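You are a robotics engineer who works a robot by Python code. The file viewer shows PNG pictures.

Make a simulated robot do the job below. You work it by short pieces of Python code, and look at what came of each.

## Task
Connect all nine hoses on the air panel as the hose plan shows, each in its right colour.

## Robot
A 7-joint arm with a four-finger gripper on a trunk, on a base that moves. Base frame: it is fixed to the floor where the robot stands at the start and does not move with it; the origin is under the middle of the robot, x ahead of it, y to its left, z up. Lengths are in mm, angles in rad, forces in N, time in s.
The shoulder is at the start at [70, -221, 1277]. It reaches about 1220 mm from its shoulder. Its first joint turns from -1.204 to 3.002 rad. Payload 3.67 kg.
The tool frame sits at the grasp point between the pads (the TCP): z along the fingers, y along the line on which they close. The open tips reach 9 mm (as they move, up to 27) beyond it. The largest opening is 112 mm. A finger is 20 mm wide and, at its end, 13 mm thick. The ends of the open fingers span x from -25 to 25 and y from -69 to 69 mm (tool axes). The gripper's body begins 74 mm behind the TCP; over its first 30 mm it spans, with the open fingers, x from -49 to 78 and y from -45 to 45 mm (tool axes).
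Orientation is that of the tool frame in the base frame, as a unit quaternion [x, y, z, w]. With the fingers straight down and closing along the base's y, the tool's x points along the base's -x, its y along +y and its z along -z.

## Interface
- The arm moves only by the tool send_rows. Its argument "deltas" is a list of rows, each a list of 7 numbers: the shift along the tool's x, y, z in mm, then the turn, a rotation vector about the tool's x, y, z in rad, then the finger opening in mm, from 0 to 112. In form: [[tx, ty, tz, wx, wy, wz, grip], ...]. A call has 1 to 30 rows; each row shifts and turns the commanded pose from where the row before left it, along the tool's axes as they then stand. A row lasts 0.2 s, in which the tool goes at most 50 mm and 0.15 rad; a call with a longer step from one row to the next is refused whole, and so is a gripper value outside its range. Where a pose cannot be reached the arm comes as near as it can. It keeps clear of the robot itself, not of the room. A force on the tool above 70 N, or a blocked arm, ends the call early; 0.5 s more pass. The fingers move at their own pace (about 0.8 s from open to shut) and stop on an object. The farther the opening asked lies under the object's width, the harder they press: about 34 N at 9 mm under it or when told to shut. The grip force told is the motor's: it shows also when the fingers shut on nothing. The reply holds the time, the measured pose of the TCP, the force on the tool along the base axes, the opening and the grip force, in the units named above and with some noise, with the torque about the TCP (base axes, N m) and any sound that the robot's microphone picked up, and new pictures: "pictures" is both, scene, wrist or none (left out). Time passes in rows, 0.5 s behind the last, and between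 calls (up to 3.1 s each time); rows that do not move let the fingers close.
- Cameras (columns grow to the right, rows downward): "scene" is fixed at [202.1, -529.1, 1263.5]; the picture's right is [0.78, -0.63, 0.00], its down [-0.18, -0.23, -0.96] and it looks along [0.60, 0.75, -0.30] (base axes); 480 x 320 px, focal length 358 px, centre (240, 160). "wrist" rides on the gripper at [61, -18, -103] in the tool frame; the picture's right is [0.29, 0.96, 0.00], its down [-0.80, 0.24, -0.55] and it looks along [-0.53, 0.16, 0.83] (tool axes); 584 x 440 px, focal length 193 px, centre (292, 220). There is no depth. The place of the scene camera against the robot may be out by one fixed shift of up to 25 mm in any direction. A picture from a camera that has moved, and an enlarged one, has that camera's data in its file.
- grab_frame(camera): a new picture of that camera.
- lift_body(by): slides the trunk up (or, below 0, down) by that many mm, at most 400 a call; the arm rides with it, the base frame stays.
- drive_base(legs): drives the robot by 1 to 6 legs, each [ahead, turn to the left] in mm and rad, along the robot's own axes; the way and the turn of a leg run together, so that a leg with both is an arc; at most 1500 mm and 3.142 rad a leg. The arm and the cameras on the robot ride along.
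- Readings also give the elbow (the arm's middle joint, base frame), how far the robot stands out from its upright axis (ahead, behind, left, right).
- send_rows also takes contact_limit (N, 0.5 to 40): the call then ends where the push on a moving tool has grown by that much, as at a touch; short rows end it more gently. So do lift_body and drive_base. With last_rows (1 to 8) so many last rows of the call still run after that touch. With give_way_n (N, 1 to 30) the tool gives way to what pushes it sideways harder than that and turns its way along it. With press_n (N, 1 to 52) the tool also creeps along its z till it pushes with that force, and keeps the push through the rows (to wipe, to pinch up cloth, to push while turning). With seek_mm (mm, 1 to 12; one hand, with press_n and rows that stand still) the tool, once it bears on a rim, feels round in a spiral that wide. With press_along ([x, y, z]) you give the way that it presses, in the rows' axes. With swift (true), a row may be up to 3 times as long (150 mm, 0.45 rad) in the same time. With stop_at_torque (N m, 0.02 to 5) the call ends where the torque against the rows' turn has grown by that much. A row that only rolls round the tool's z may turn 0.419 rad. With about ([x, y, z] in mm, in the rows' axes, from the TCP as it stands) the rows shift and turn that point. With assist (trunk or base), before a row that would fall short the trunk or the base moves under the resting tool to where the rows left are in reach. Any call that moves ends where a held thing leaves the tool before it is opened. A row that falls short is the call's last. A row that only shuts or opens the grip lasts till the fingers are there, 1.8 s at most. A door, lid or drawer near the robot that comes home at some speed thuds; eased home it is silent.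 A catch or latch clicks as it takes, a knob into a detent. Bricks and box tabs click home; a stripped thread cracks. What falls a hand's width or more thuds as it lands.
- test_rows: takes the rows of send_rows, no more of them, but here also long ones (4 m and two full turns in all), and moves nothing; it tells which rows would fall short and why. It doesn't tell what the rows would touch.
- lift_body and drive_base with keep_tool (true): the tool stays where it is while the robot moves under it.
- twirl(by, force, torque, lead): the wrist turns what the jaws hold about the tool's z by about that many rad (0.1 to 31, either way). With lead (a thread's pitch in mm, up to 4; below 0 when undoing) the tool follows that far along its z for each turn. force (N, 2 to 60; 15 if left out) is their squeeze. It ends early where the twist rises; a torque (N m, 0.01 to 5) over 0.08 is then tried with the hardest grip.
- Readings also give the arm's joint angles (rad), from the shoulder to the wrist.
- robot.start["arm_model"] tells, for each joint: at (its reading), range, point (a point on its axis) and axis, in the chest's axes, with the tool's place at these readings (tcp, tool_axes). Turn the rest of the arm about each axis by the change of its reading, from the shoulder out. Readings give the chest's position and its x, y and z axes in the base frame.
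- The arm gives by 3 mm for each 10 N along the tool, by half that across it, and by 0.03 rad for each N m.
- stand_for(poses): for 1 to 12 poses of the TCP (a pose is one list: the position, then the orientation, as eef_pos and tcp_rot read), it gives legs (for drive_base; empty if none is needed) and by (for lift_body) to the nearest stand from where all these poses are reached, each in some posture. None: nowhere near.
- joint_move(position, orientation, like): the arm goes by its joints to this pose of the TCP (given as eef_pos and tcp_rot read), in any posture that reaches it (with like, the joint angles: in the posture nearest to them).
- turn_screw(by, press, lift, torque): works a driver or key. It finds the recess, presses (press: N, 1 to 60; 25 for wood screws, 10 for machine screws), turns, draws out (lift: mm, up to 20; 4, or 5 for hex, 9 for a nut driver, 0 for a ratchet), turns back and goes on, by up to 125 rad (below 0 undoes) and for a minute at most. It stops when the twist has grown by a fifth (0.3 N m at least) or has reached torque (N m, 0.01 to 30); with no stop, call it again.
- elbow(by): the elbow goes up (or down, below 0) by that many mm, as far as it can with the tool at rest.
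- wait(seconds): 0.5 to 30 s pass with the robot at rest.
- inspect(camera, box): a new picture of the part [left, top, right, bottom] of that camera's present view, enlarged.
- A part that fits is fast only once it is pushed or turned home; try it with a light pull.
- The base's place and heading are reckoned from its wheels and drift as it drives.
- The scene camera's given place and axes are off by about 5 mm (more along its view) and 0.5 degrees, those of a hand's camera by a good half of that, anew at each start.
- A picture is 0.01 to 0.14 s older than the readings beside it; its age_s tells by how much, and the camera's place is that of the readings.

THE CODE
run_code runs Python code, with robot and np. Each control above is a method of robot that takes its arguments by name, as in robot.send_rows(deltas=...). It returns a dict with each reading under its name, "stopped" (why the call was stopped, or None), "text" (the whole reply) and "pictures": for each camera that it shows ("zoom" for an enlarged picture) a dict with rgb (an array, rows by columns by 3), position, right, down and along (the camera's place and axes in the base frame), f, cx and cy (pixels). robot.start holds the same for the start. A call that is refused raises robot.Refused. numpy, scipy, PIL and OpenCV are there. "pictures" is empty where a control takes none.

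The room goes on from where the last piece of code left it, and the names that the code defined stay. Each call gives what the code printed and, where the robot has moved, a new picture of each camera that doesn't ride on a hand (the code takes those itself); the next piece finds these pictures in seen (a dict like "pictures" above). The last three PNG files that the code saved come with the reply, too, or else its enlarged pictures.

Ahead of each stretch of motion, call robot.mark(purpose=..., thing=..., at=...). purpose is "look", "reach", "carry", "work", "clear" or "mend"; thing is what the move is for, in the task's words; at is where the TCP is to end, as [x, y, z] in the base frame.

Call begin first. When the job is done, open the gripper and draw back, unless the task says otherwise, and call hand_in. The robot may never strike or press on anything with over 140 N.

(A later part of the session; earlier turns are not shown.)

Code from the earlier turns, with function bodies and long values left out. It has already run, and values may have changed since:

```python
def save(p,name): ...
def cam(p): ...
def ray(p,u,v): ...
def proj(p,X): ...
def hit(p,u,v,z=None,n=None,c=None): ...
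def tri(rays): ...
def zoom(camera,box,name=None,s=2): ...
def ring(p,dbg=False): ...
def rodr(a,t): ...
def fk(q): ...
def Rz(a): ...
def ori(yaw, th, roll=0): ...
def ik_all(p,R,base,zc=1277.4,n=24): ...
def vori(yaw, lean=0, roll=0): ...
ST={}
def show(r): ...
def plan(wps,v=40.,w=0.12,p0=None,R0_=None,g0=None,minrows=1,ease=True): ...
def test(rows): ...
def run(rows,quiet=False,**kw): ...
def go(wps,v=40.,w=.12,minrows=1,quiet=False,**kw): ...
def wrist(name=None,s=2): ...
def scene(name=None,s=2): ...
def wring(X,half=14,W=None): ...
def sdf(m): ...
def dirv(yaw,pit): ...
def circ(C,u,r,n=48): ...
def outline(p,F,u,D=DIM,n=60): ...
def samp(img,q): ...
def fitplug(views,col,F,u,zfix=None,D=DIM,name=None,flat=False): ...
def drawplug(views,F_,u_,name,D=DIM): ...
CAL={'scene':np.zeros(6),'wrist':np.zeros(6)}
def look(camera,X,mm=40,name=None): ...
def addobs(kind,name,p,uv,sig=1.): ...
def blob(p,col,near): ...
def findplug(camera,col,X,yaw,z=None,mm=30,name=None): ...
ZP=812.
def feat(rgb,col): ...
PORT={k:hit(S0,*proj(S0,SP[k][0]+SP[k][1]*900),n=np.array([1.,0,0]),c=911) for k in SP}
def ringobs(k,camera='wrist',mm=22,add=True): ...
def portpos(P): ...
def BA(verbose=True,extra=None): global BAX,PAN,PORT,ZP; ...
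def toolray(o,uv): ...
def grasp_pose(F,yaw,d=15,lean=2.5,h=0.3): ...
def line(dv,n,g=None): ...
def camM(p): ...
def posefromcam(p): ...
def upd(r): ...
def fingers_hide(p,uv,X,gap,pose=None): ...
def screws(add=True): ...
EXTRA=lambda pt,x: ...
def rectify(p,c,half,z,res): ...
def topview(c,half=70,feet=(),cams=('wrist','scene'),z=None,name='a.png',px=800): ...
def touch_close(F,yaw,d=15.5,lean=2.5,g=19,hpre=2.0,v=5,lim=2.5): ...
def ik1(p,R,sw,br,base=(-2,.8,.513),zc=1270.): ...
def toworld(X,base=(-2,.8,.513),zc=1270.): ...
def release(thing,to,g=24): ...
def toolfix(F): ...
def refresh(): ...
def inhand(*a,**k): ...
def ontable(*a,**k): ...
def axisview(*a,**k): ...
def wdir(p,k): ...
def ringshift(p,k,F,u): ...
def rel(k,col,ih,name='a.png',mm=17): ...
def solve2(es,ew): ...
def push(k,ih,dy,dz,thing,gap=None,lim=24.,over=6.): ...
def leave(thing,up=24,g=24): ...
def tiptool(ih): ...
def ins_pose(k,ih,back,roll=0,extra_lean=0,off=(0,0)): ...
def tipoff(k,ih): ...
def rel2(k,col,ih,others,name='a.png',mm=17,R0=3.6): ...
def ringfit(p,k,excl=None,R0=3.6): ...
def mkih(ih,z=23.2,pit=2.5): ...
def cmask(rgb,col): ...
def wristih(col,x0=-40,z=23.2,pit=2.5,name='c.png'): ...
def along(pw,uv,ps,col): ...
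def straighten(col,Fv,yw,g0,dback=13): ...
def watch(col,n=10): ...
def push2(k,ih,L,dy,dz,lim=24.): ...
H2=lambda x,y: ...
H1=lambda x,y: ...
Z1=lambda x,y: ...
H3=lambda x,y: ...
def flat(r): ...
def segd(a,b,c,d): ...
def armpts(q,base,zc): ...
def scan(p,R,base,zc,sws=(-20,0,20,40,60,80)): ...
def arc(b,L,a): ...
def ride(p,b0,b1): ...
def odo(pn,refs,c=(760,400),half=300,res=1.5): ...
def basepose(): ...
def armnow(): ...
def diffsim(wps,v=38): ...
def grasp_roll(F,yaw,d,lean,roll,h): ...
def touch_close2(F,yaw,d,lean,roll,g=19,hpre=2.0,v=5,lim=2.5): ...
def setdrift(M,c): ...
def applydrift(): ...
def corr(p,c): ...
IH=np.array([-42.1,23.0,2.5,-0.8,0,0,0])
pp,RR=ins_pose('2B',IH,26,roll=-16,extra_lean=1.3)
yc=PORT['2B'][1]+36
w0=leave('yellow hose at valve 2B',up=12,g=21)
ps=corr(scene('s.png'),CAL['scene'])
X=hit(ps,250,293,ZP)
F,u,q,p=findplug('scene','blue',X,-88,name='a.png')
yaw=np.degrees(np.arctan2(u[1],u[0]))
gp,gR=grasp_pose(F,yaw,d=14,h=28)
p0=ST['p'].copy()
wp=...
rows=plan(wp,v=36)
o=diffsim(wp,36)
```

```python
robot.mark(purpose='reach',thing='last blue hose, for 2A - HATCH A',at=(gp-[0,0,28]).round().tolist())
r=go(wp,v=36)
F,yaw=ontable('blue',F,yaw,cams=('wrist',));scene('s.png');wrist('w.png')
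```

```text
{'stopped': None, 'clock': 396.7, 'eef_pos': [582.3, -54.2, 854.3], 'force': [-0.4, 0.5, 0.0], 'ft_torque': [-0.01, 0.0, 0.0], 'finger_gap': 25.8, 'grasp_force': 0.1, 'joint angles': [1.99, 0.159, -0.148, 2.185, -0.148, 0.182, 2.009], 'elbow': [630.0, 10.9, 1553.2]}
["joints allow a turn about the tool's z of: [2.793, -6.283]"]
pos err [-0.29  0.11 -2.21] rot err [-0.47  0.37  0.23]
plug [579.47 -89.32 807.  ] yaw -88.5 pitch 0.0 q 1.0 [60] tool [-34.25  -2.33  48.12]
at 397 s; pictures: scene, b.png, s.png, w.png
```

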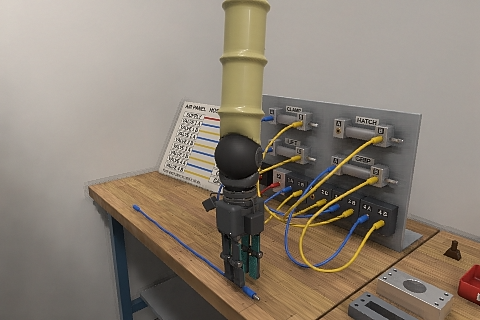

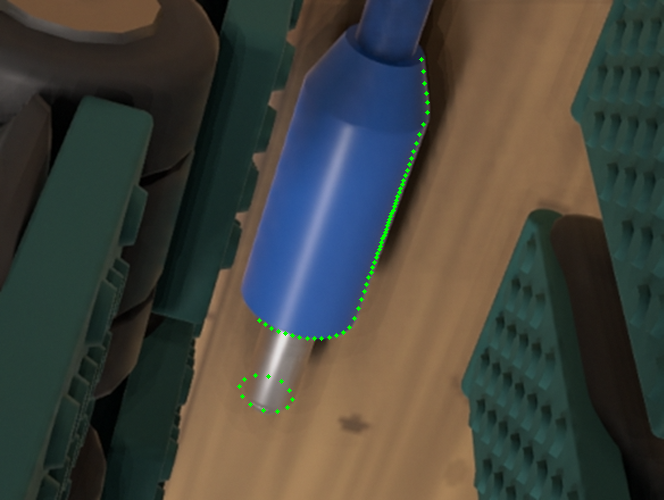

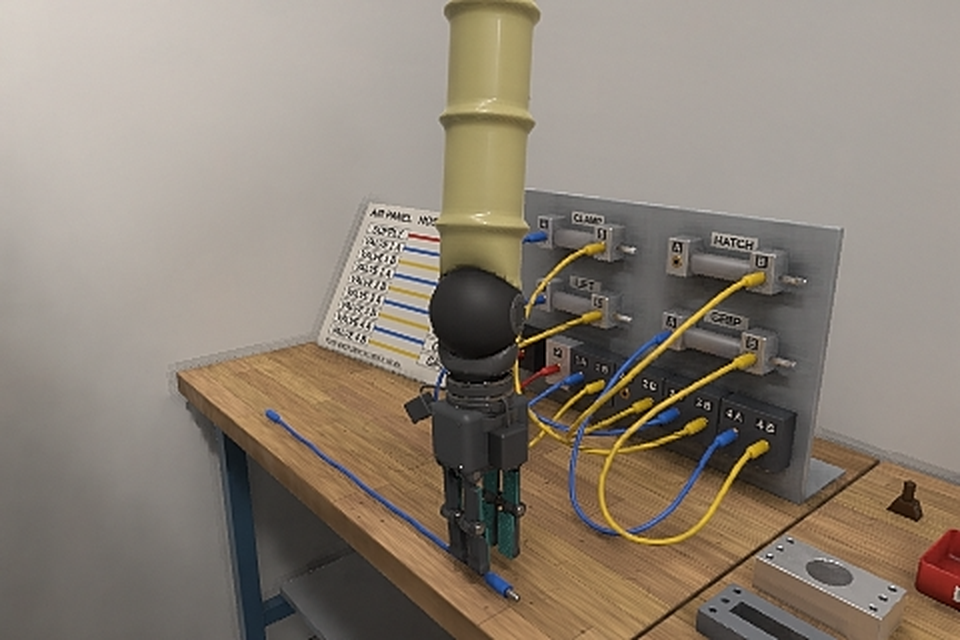

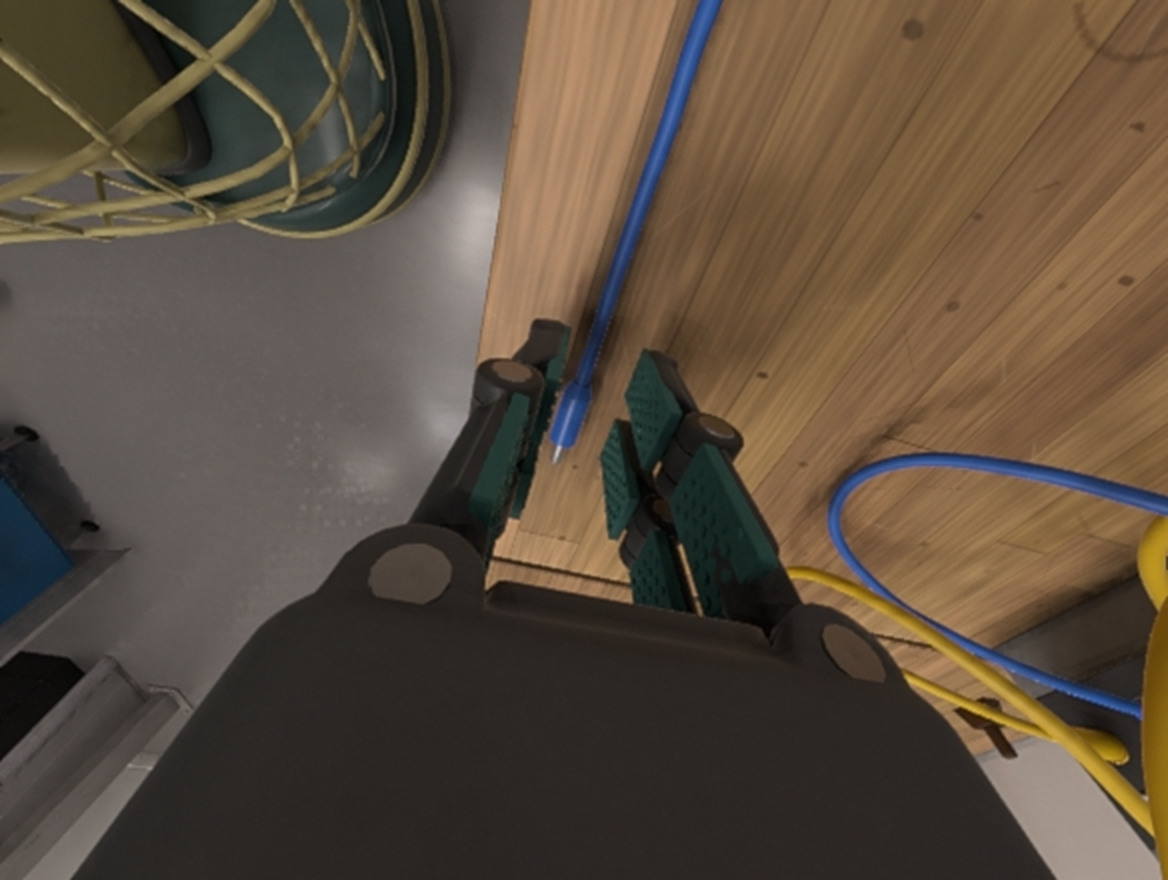

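```python
r=touch_close2(toolfix(F),yaw,15.,2.5,0.,g=21)
tt=ST['R'].T@(F-ST['p']);print('plug in tool by table',tt)
IH=wristih('blue');look('scene',F+[0,15,0],35,'a.png')
```

```text
{'stopped': None, 'clock': 400.4, 'eef_pos': [580.1, -49.1, 828.5], 'force': [-0.9, 0.9, 1.1], 'ft_torque': [0.01, -0.01, 0.02], 'finger_gap': 12.8, 'grasp_force': 31.7, 'joint angles': [1.932, 0.162, -0.133, 2.159, -0.134, 0.223, 2.002], 'elbow': [637.5, 13.4, 1524.3]}
["joints allow a turn about the tool's z of: [2.793, -6.283]", 'a touch in row 10; it went on from row 11']
vs plan [-0.64 -0.99 -1.36]
plug in tool by table [-39.13  -0.13  21.72]
in hand [-39.6   -1.31]
at 400 s; pictures: scene, c.png, a.png
```

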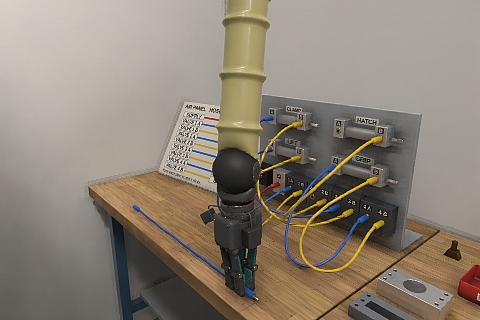

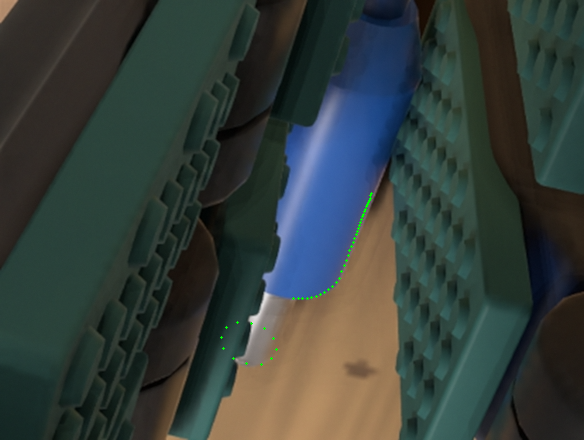

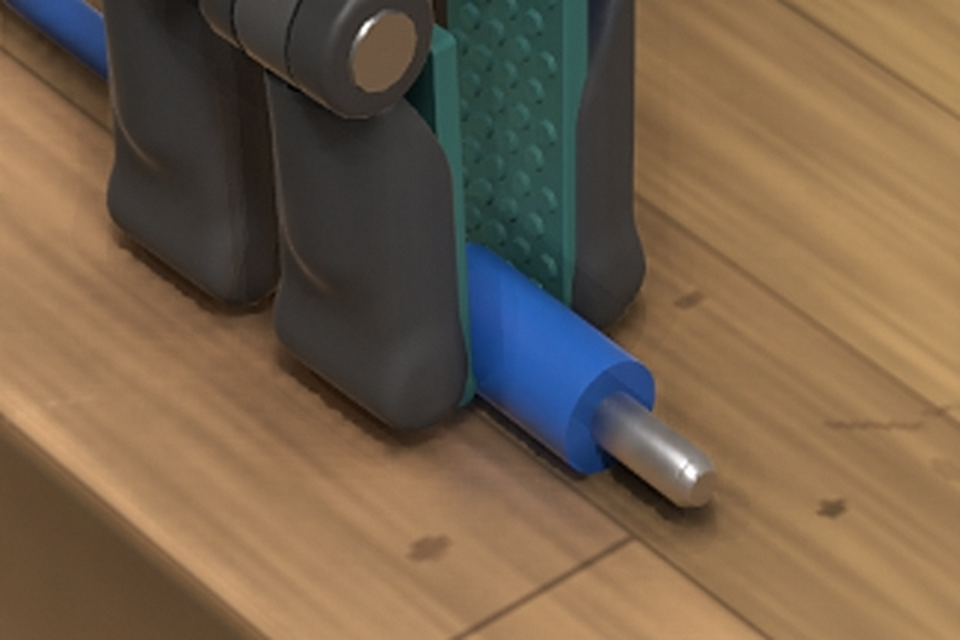

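```python
IH=np.array([-39.4,23.0,2.5,-1.0,0,0,0]);pp,RR=ins_pose('HA',IH,26,roll=-10,extra_lean=0.);p0=ST['p'].copy();print(pp)
wp=[(p0+[0,-4,40],None,None),((590,-75,1000),vori(-84,2.5),None),((625,-85,1150),vori(-60,2.5),None),((730,-35,1150),vori(-18,2.5,-6),None),(pp+[-45,-5,12],vori(0,2.5,-10),None),(pp,RR,None)]
rows=plan(wp,v=34);print(len(rows));test(rows);o=diffsim(wp,34);print(np.array([x[0] for x in o])[::3].round(2))
if min(x[2] for x in o)>0.03:
    robot.mark(purpose='carry',thing='blue hose plug to HATCH A',at=pp.round().tolist())
    r=go(wp,v=34);scene('s.png');wrist('w.png')
    e=rel2('HA','blue',IH,['2A'],mm=23,R0=4.5)
```

```text
[ 855.4    -6.19 1091.03]
22
every row is in reach
end q [ 2.33  0.43  0.05  1.73 -0.81 -0.74  0.87] min forearm clearance 219 min joint margin 0.14 q6 range [-0.74  0.21]
[[ 1.96  0.16 -0.14  2.18 -0.14  0.21  2.  ]
 [ 2.17  0.18 -0.2   2.29 -0.19  0.12  1.96]
 [ 2.42  0.19 -0.26  2.36 -0.28 -0.05  1.87]
 [ 2.69  0.24 -0.27  2.35 -0.43 -0.31  1.69]
 [ 2.68  0.3  -0.22  2.26 -0.57 -0.42  1.49]
 [ 2.61  0.36 -0.11  2.11 -0.68 -0.57  1.26]
 [ 2.45  0.4  -0.01  1.91 -0.79 -0.67  1.02]
 [ 2.33  0.43  0.05  1.73 -0.81 -0.74  0.87]]
{'stopped': None, 'clock': 405.3, 'eef_pos': [856.2, -3.4, 1092.2], 'force': [0.1, -0.9, -0.1], 'ft_torque': [0.01, -0.01, 0.01], 'finger_gap': 12.8, 'grasp_force': 30.8, 'joint angles': [2.327, 0.415, 0.047, 1.728, -0.799, -0.728, 0.874], 'elbow': [596.6, -154.4, 1678.1]}
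["joints allow a turn about the tool's z of: [3.491, -4.014]"]
pos err [0.03 4.11 1.69] rot err [ 0.07 -0.37 -0.23]
 ring HA [1.25 0.65] 8.0 
 ring 2A [1.35 1.1 ] 11.5 
 panel shift [ 0.54  1.56 -0.14] sd [0.26 0.11 0.35] res 1.0
  scene px/mm 12.9 predicted off 2.65
  wrist px/mm 13.7 predicted off 1.99
stem off [-11.42   1.82   2.06] model [-10.48   2.84   1.72]
at 407 s; pictures: scene, s.png, w.png, a.png
```

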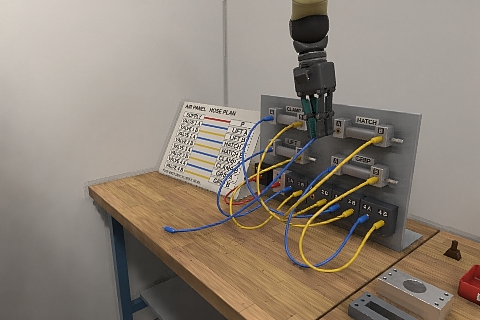

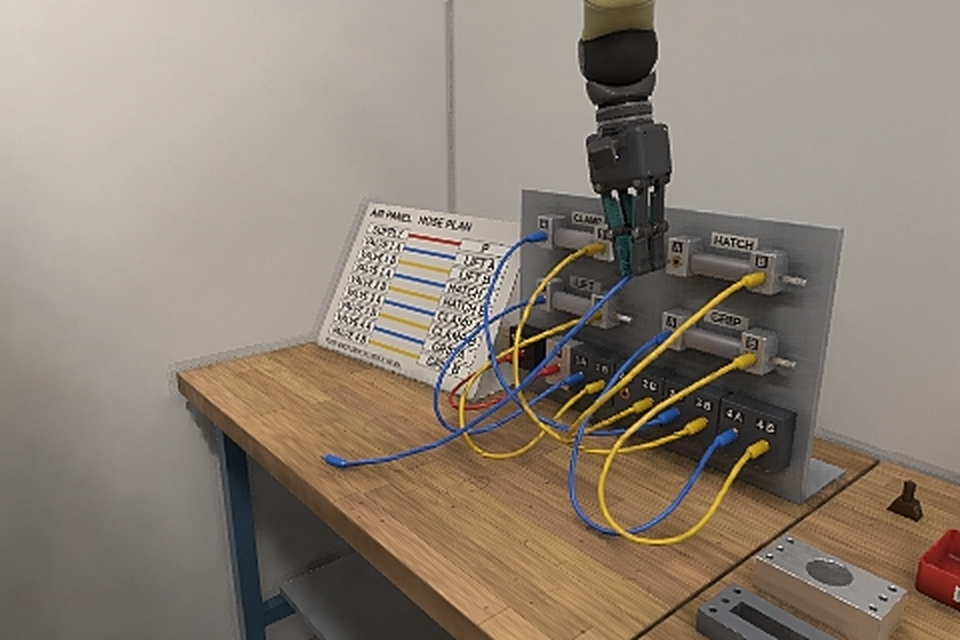

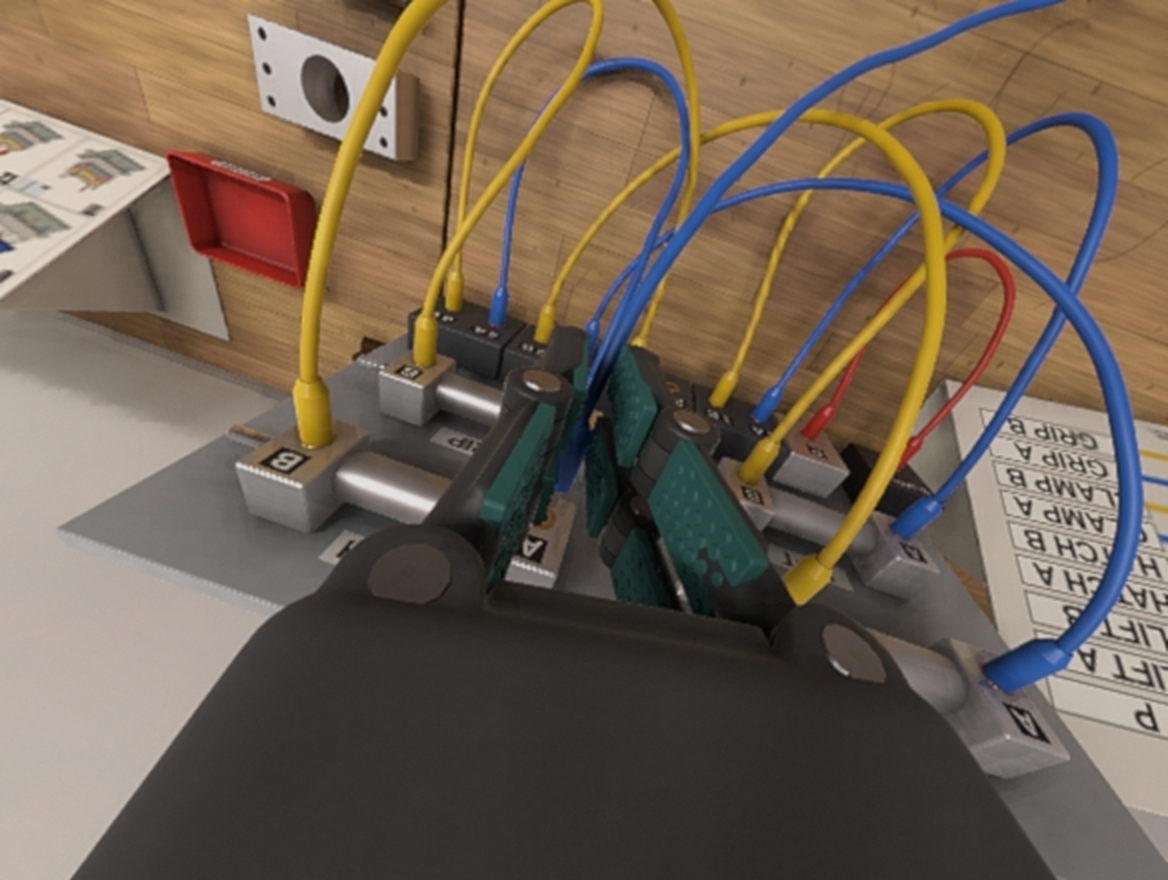

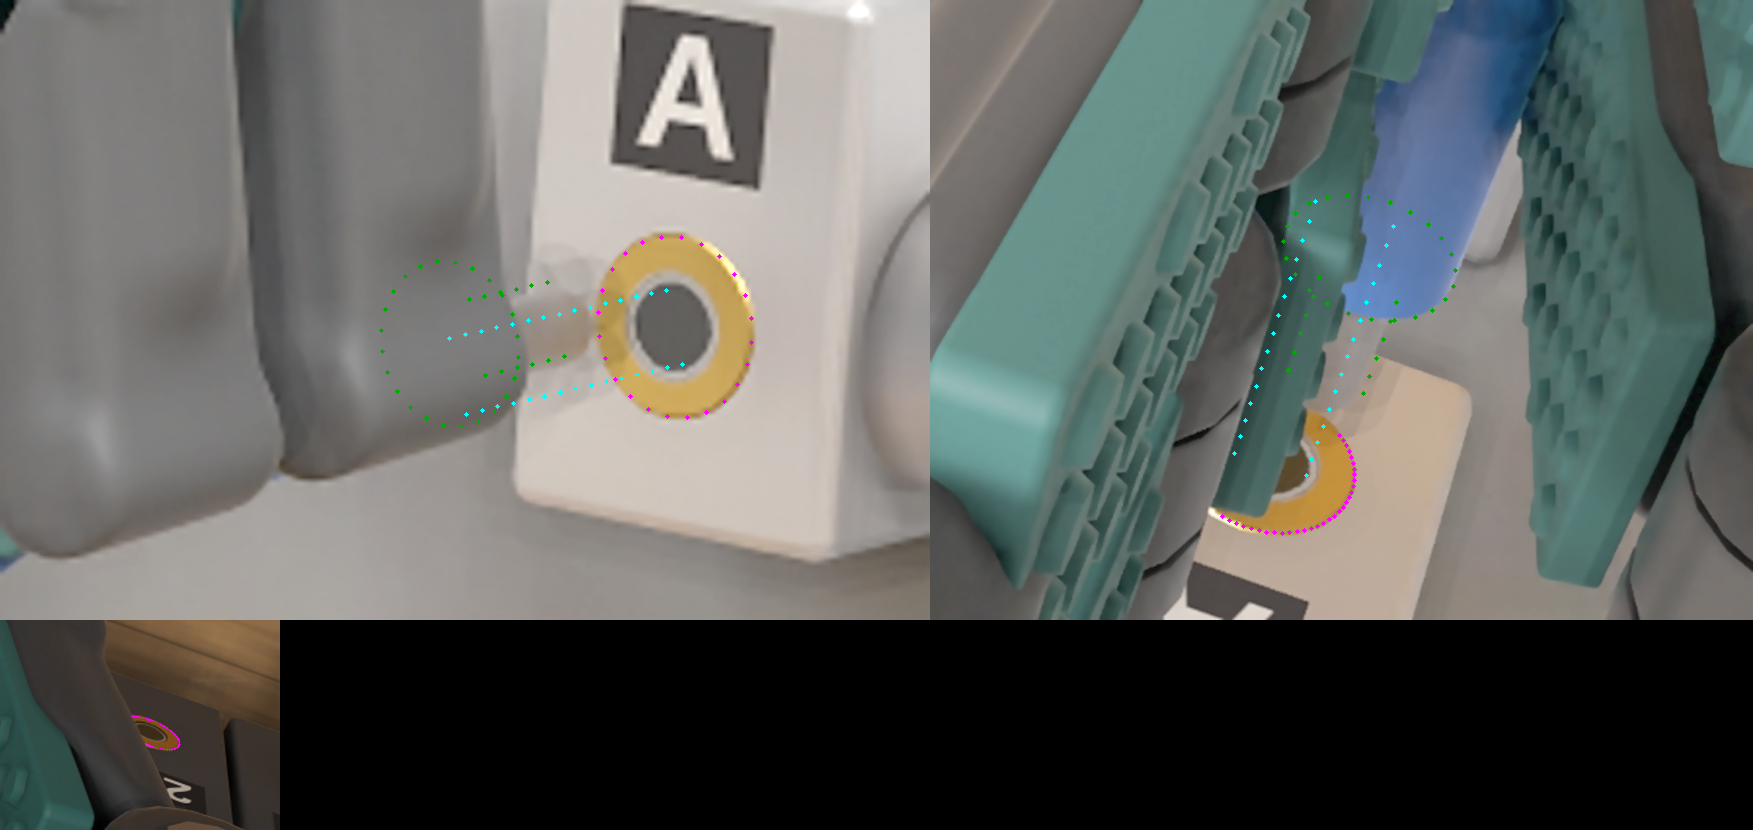

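```python
r=push('HA',IH,-1.7,-1.7,'blue hose plug into HATCH A',gap=11.0,over=5.0)
look('wrist',PORT['HA']-[5,0,0],25,'a.png')
```

```text
entered [ 6.78 -0.41  0.07] moved [17.27 -3.25 -1.65] [-4.0, 0.7, 1.5] None
{'stopped': None, 'clock': 410.2, 'eef_pos': [879.5, -6.0, 1092.3], 'force': [-18.8, 2.2, -1.1], 'ft_torque': [0.05, 0.44, 0.02], 'finger_gap': 12.8, 'grasp_force': 30.6, 'joint angles': [2.292, 0.442, 0.07, 1.646, -0.775, -0.778, 0.803], 'elbow': [608.6, -159.1, 1659.9]}
["joints allow a turn about the tool's z of: [3.491, -4.014]", 'heard: snap']
tip-port [14.33  0.77  0.4 ]
at 410 s; pictures: scene, a.png
```

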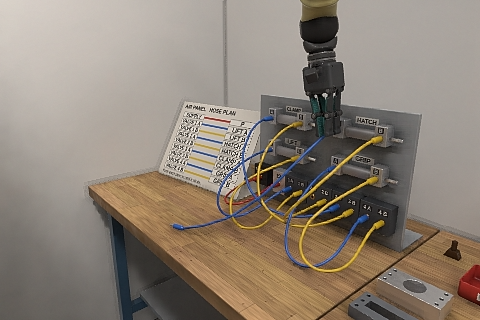

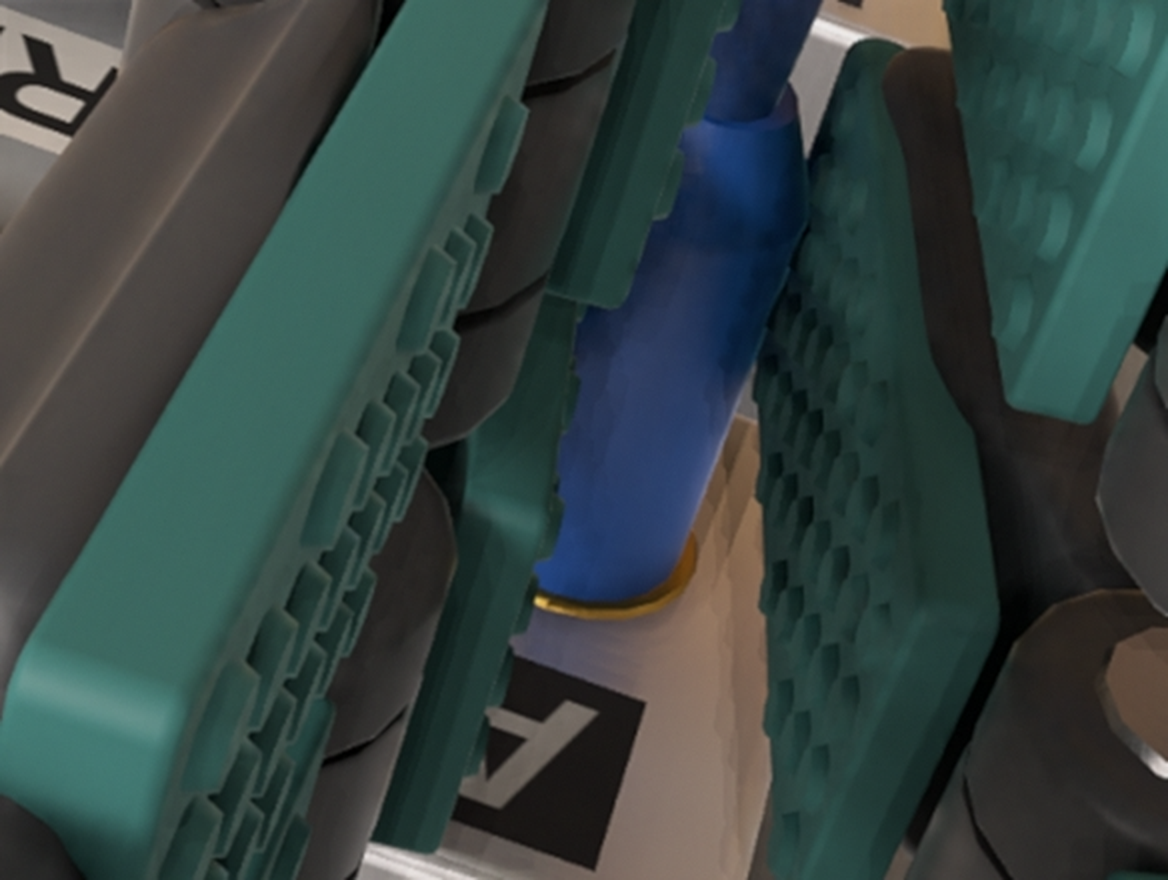

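```python
w0=leave('blue hose at HATCH A')
ps=corr(scene('s.png'),CAL['scene'])
X=hit(ps,177,226,ZP);print(X)
F,u,q,p=findplug('scene','blue',X,112,name='b.png');yaw=np.degrees(np.arctan2(u[1],u[0]));print(F,yaw,q)
gp,gR=grasp_pose(F,yaw+4,d=14,h=30)
wp=[w0,((835,0,1140),vori(10,1,-5),26),((730,60,1135),vori(52,-3,4),28),((630,175,1000),vori(105,3,5),28),(gp+[-2,-8,45],gR,28),(gp,gR,28)]
rows=plan(wp,v=38);print(len(rows));test(rows);o=diffsim(wp,38)
```

```text
[608.02 255.67 807.  ]
[603.42 261.15 807.  ] 109.14373810864596 0.6833333333333333
22
every row is in reach
end q [ 1.89  0.26  0.42  1.86 -1.45 -0.44 -0.13] min forearm clearance 220 min joint margin 0.48 q6 range [-0.83 -0.44]
at 411 s; pictures: scene, s.png, b.png
```

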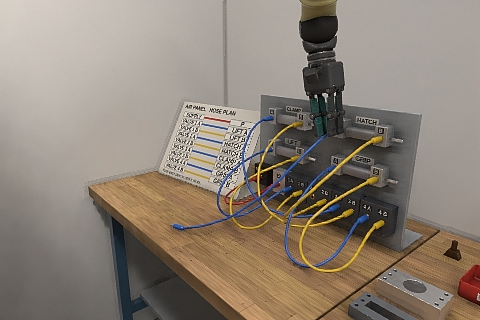

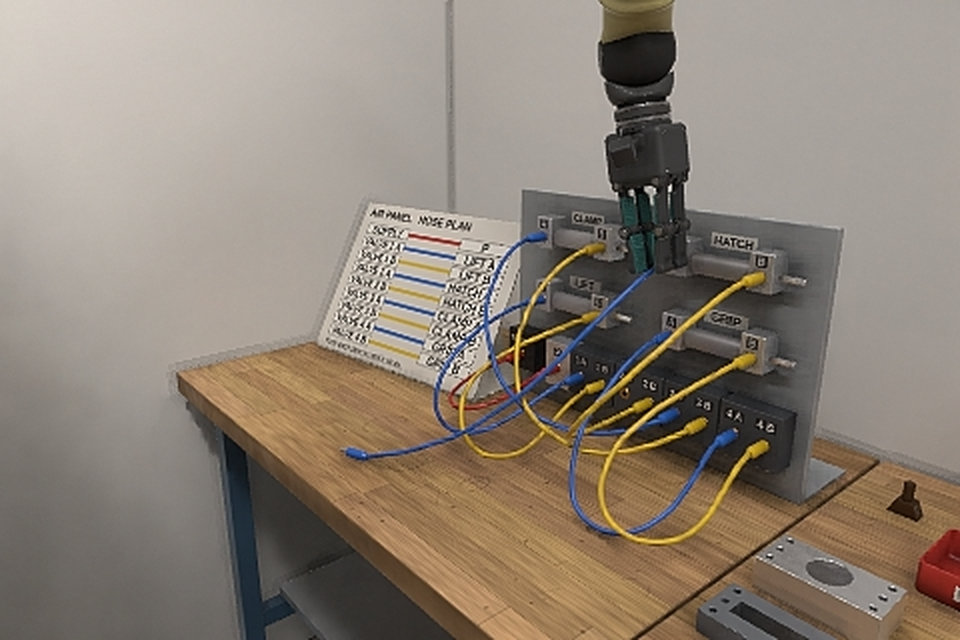

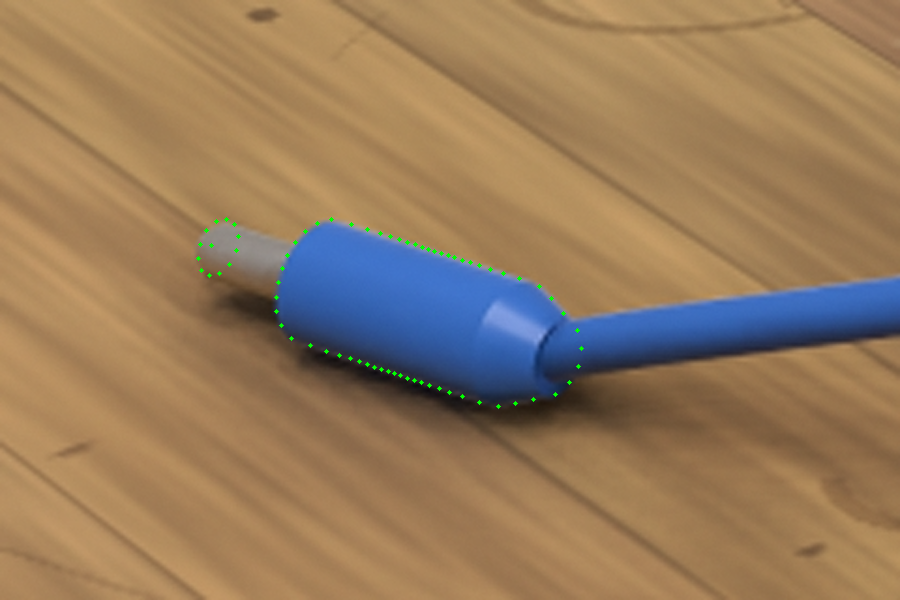

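```python
robot.mark(purpose='reach',thing='free plug of the blue hose',at=(gp-[0,0,30]).round().tolist())
r=go(wp,v=38)
F,yaw=ontable('blue',F,yaw,cams=('wrist',))
g2,R2=grasp_pose(F,yaw+2,d=15)
topview((618,232),60,feet=[(g2,R2,22)]);scene('s.png')
```

```text
{'stopped': None, 'clock': 416.2, 'eef_pos': [614.3, 223.9, 857.8], 'force': [0.0, -0.1, 0.4], 'ft_torque': [0.0, -0.01, -0.01], 'finger_gap': 27.6, 'grasp_force': 0.0, 'joint angles': [1.883, 0.262, 0.426, 1.862, -1.456, -0.438, -0.112], 'elbow': [652.7, -16.0, 1501.8]}
["joints allow a turn about the tool's z of: [5.411, -2.793]"]
pos err [-5.46  1.77 -0.73] rot err [ 0.3   0.42 -0.2 ]
plug [604.28 264.56 807.  ] yaw 110.5 pitch 0.0 q 1.0 [56] tool [-36.56  -6.55  51.65]
at 416 s; pictures: scene, b.png, a.png, s.png
```

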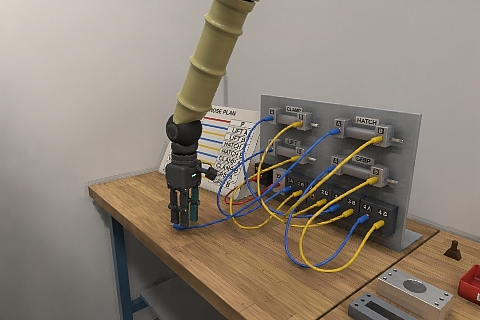

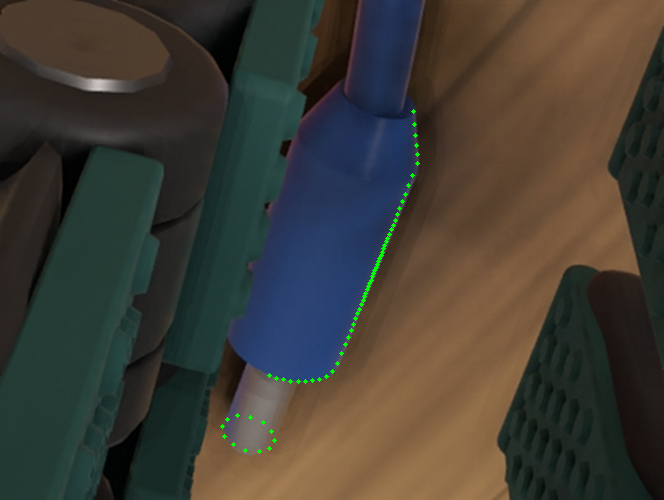

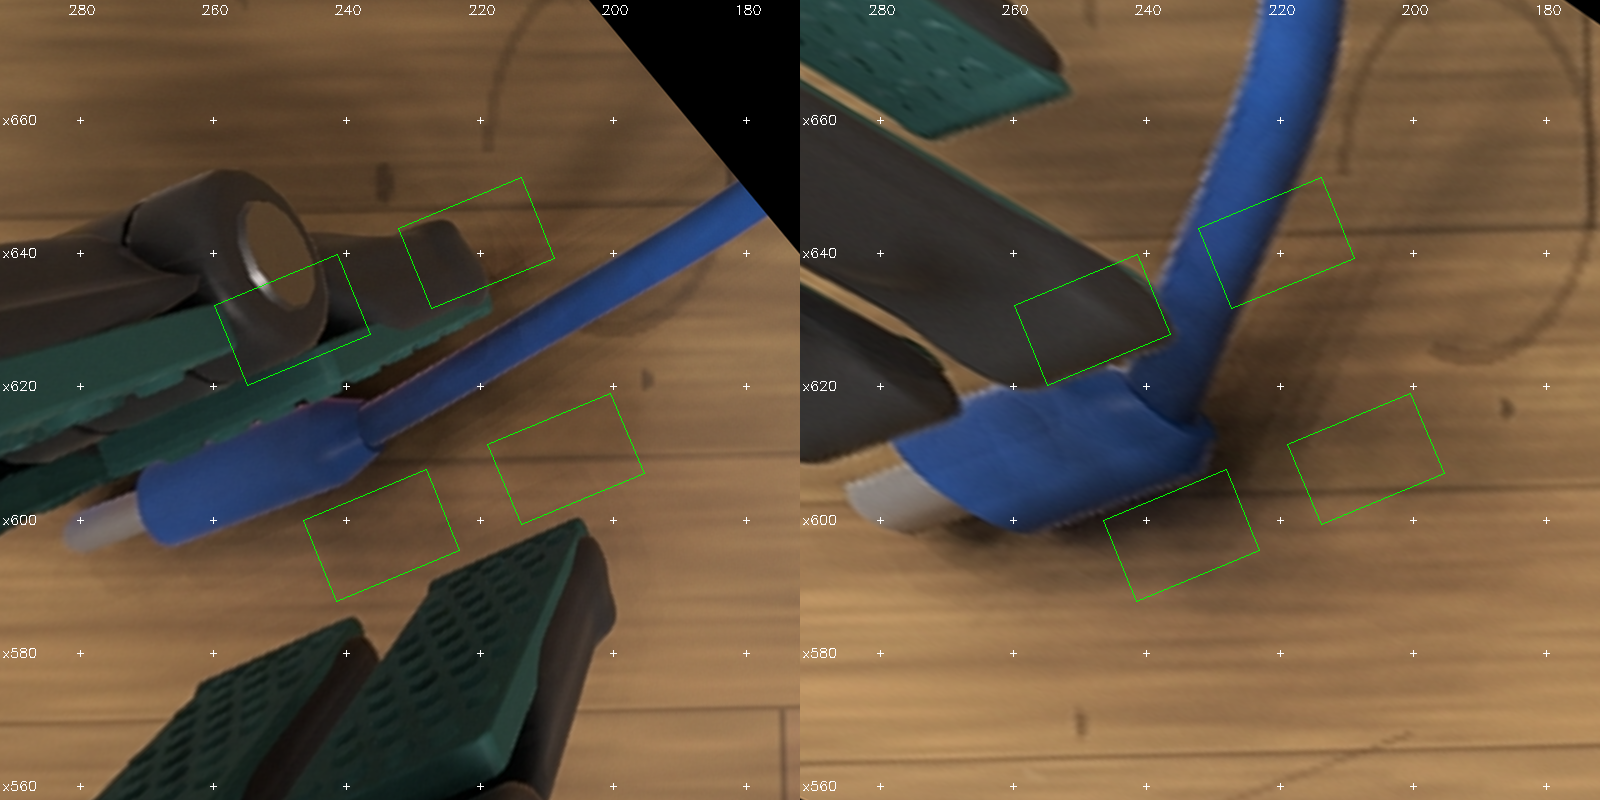

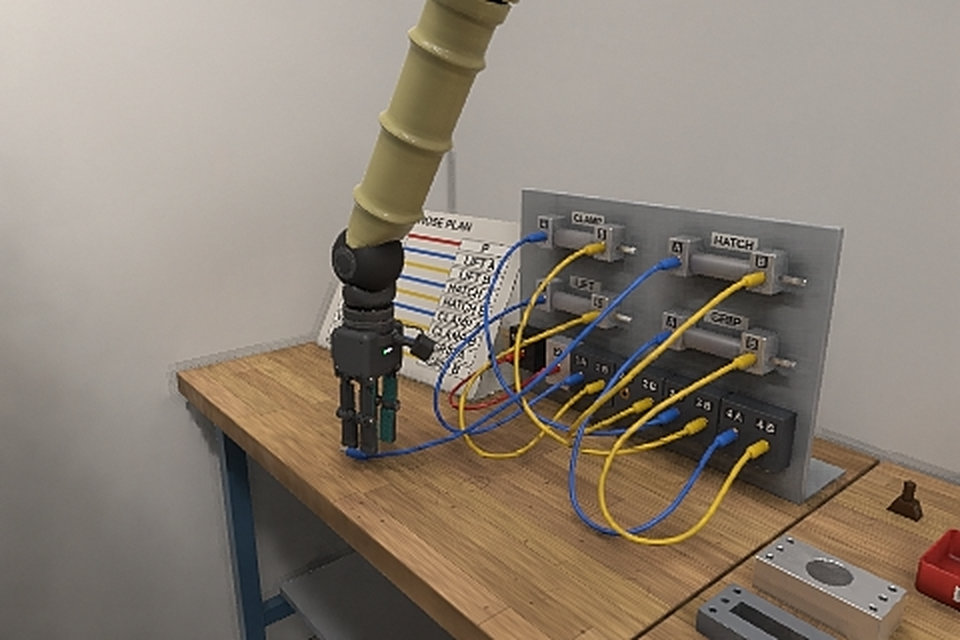

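```python
yw=113.;u0=dirv(np.radians(yaw),0);uw=dirv(np.radians(yw),0);Fv=F-22*u0+22*uw
r=touch_close2(Fv+vori(yw)[:,1]*1.3,yw,15.,2.5,0.,g=22)
tt=ST['R'].T@(F-ST['p']);print('plug in tool by table',tt)
IH=wristih('blue');look('scene',F+[10,-15,0],35,'a.png')
```

```text
{'stopped': None, 'clock': 419.8, 'eef_pos': [621.4, 224.9, 828.3], 'force': [-0.5, -0.1, 0.7], 'ft_torque': [0.02, -0.02, 0.01], 'finger_gap': 12.9, 'grasp_force': 33.6, 'joint angles': [1.833, 0.239, 0.414, 1.812, -1.477, -0.424, -0.105], 'elbow': [654.9, 1.5, 1477.7]}
["joints allow a turn about the tool's z of: [5.411, -2.793]", 'a touch in row 11; it went on from row 12']
vs plan [ 2.72 -0.01 -0.57]
plug in tool by table [-41.16   0.07  22.52]
in hand [-41.85  -1.07]
at 420 s; pictures: scene, c.png, a.png
```

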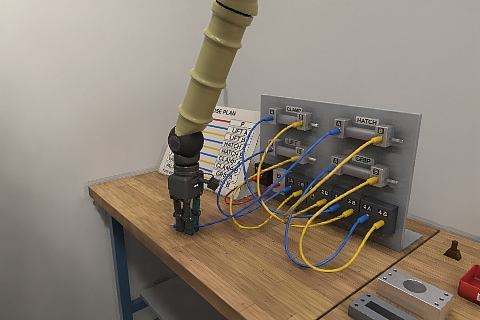

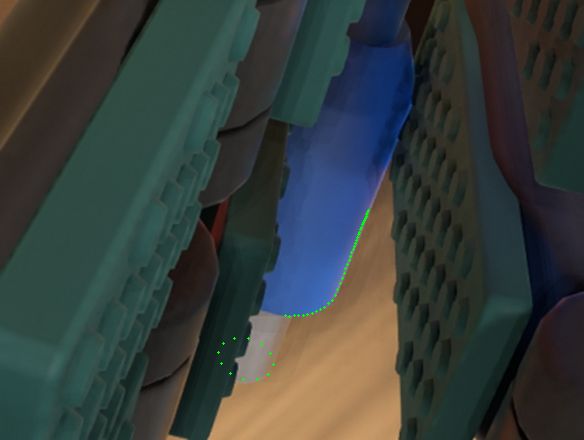

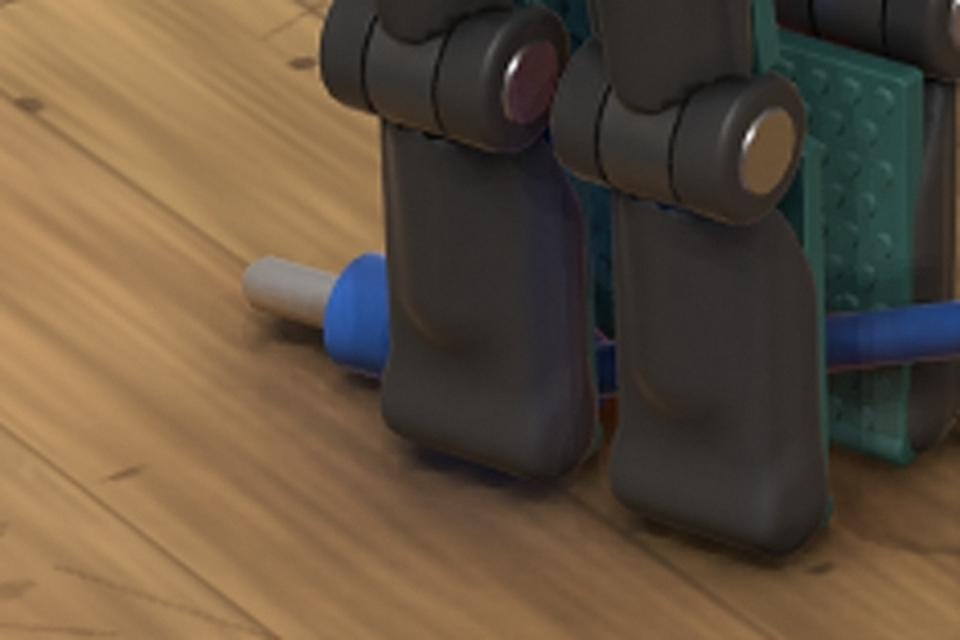

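```python
IH=np.array([-41.7,23.0,2.5,-0.8,0,0,0]);pp,RR=ins_pose('2A',IH,26,roll=1.5,extra_lean=1.0);p0=ST['p'].copy();print(pp)
wp=[(p0+[-3,-2,35],None,None),((625,190,960),vori(98,2.5,3),None),((665,115,1090),vori(58,0,4),None),((765,56,1150),vori(14,0,2),None),((pp[0]-6,53,1110),vori(2,2.5,1),None),((pp[0]-2,54,1000),RR,None),(pp+[-1,-1,35],RR,None),(pp,RR,None)]
rows=plan(wp,v=30);print(len(rows));test(rows);o=diffsim(wp,30)
if min(x[2] for x in o)>0.03:
    robot.mark(purpose='carry',thing='blue hose plug to valve 2A',at=pp.round().tolist())
    r=go(wp,v=30);look('scene',ST['p']+[0,0,90],170,'s.png');wrist('w.png')
    e=rel2('2A','blue',IH,[],mm=22,R0=4.5)
```

```text
[851.31  55.26 895.39]
29
every row is in reach
end q [ 1.98  0.44  0.15  1.6  -0.82 -0.41  0.91] min forearm clearance 127 min joint margin 0.45 q6 range [-0.72 -0.41]
{'stopped': None, 'clock': 426.1, 'eef_pos': [850.2, 54.4, 893.1], 'force': [0.3, 0.3, 0.2], 'ft_torque': [-0.04, 0.0, -0.01], 'finger_gap': 12.9, 'grasp_force': 34.1, 'joint angles': [1.974, 0.433, 0.152, 1.602, -0.824, -0.405, 0.915], 'elbow': [664.7, -117.0, 1531.0]}
["joints allow a turn about the tool's z of: [3.665, -4.189]"]
pos err [ 0.86 -0.36 -1.13] rot err [-0.2  -0.1   0.09]
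 ring 2A [0.55 0.15] 11.2 
 panel shift [-0.04  0.56  0.08] sd [1.14 0.26 0.97] res 0.4
  scene px/mm 11.5 predicted off -1.43
  wrist px/mm 14.4 predicted off -1.11
stem off [-10.07  -1.15  -1.1 ] model [-11.09  -0.84  -1.61]
at 426 s; pictures: scene, s.png, w.png, a.png
```

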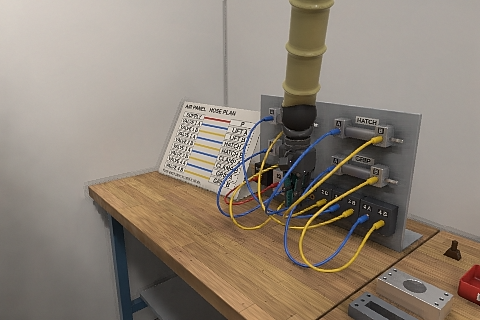

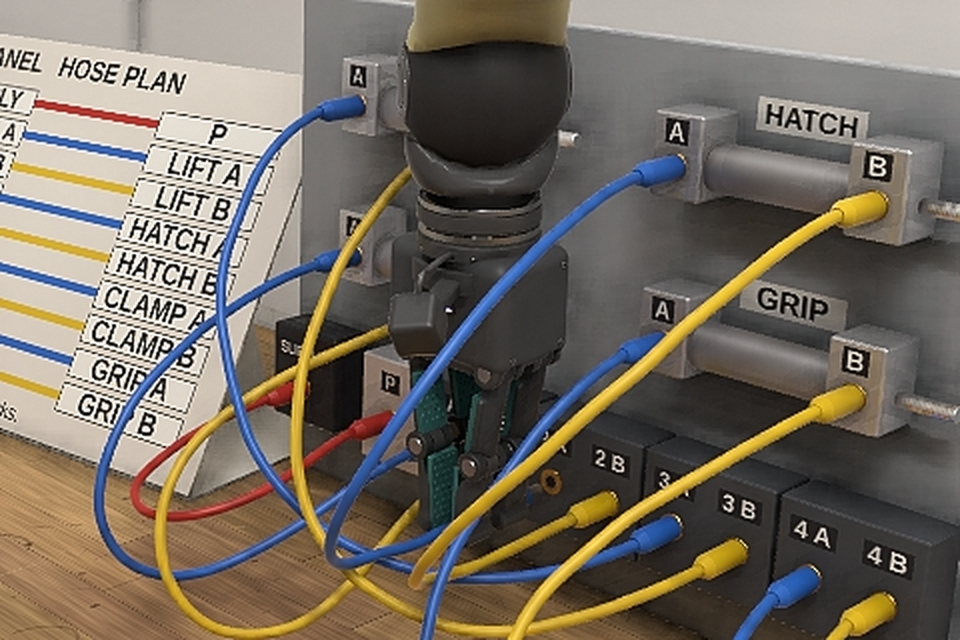

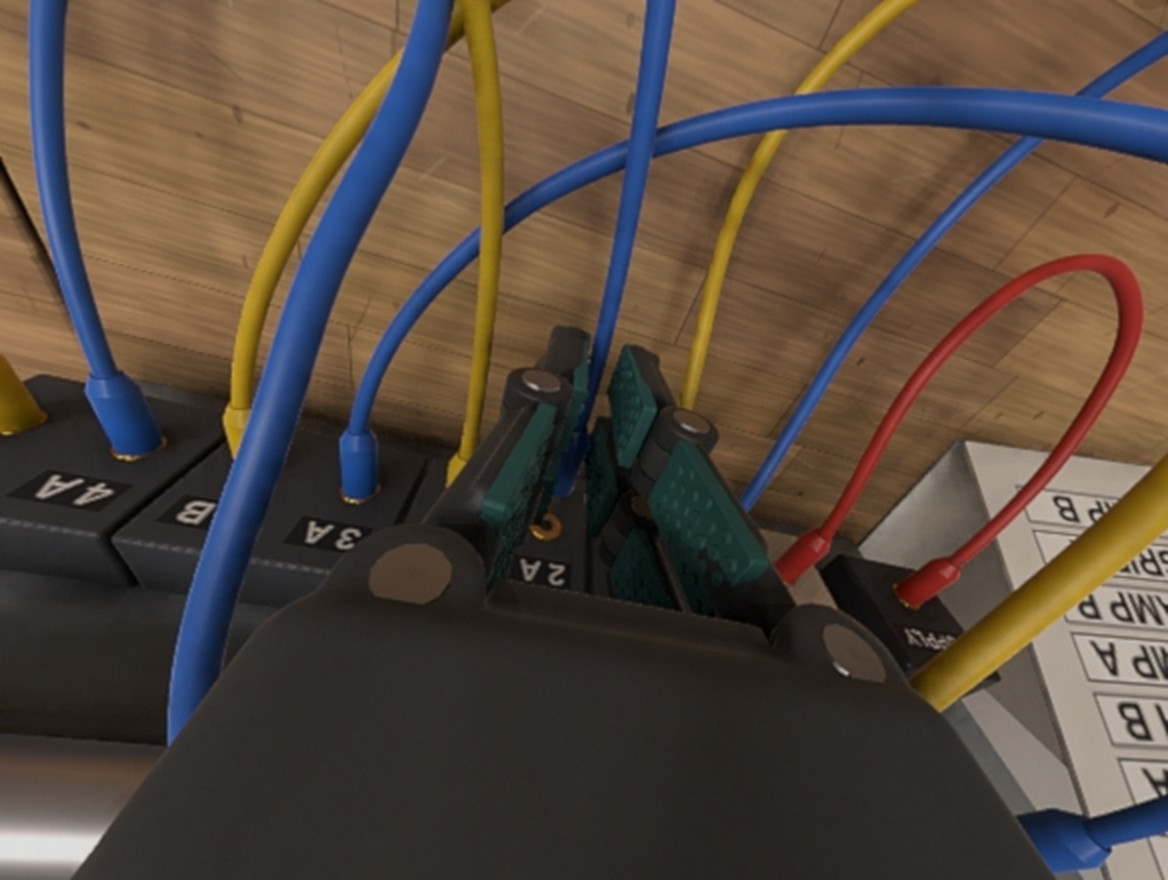

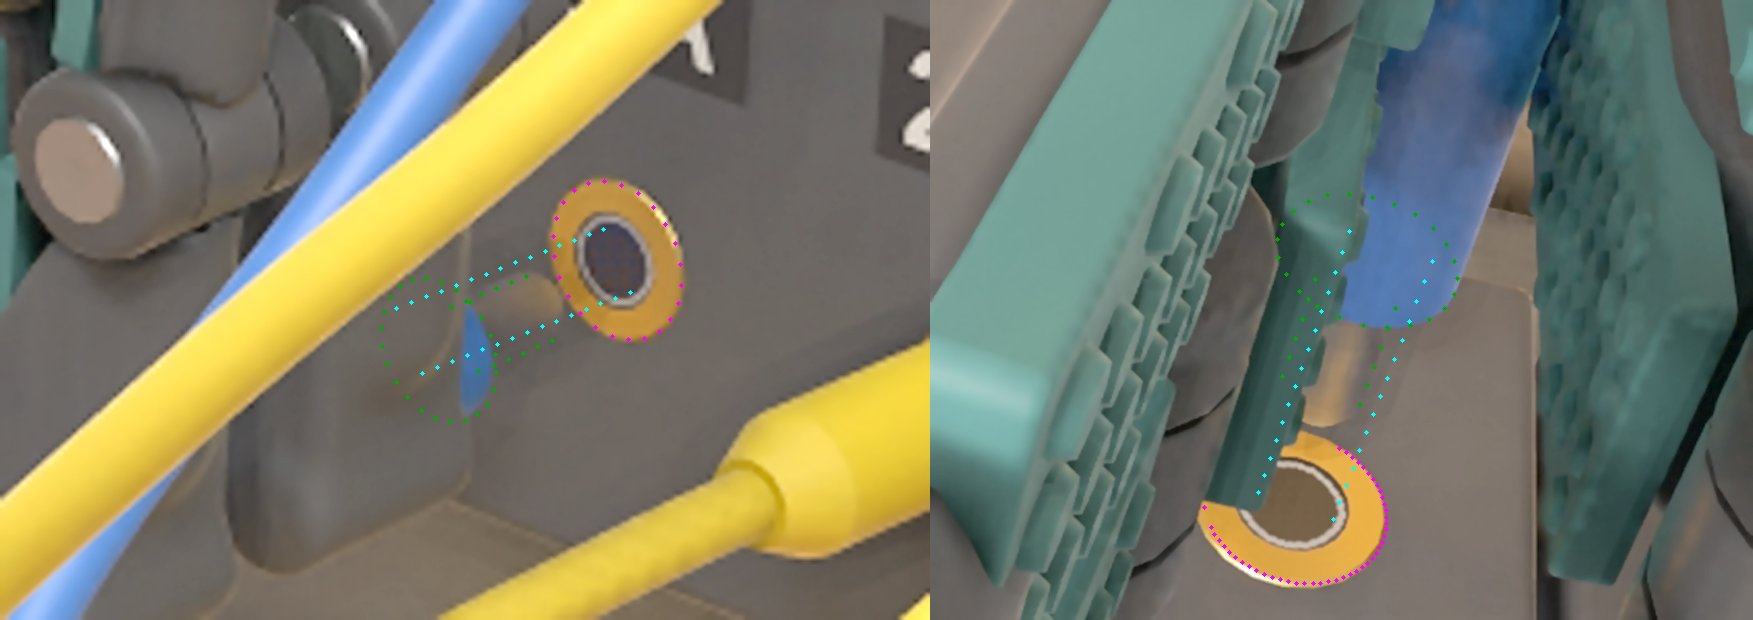

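```python
r=push('2A',IH,0.9,1.0,'blue hose plug into valve 2A',gap=10.3,over=5.0)
look('scene',PORT['2A']-[20,0,-70],130,'s.png');look('wrist',PORT['2A']-[5,0,0],25,'a.png')
```

```text
entered [ 6.61  0.74 -1.32] moved [17.71  1.58  0.29] [-3.7, 1.1, -1.6] None
{'stopped': None, 'clock': 429.0, 'eef_pos': [876.8, 54.1, 896.2], 'force': [-16.5, -0.6, 1.0], 'ft_torque': [0.01, 0.39, -0.06], 'finger_gap': 12.9, 'grasp_force': 33.4, 'joint angles': [1.943, 0.464, 0.201, 1.518, -0.792, -0.485, 0.845], 'elbow': [668.3, -131.2, 1515.3]}
["joints allow a turn about the tool's z of: [3.491, -4.014]", 'heard: snap']
tip-port [14.15 -0.6  -0.32]
at 429 s; pictures: scene, s.png, a.png
```

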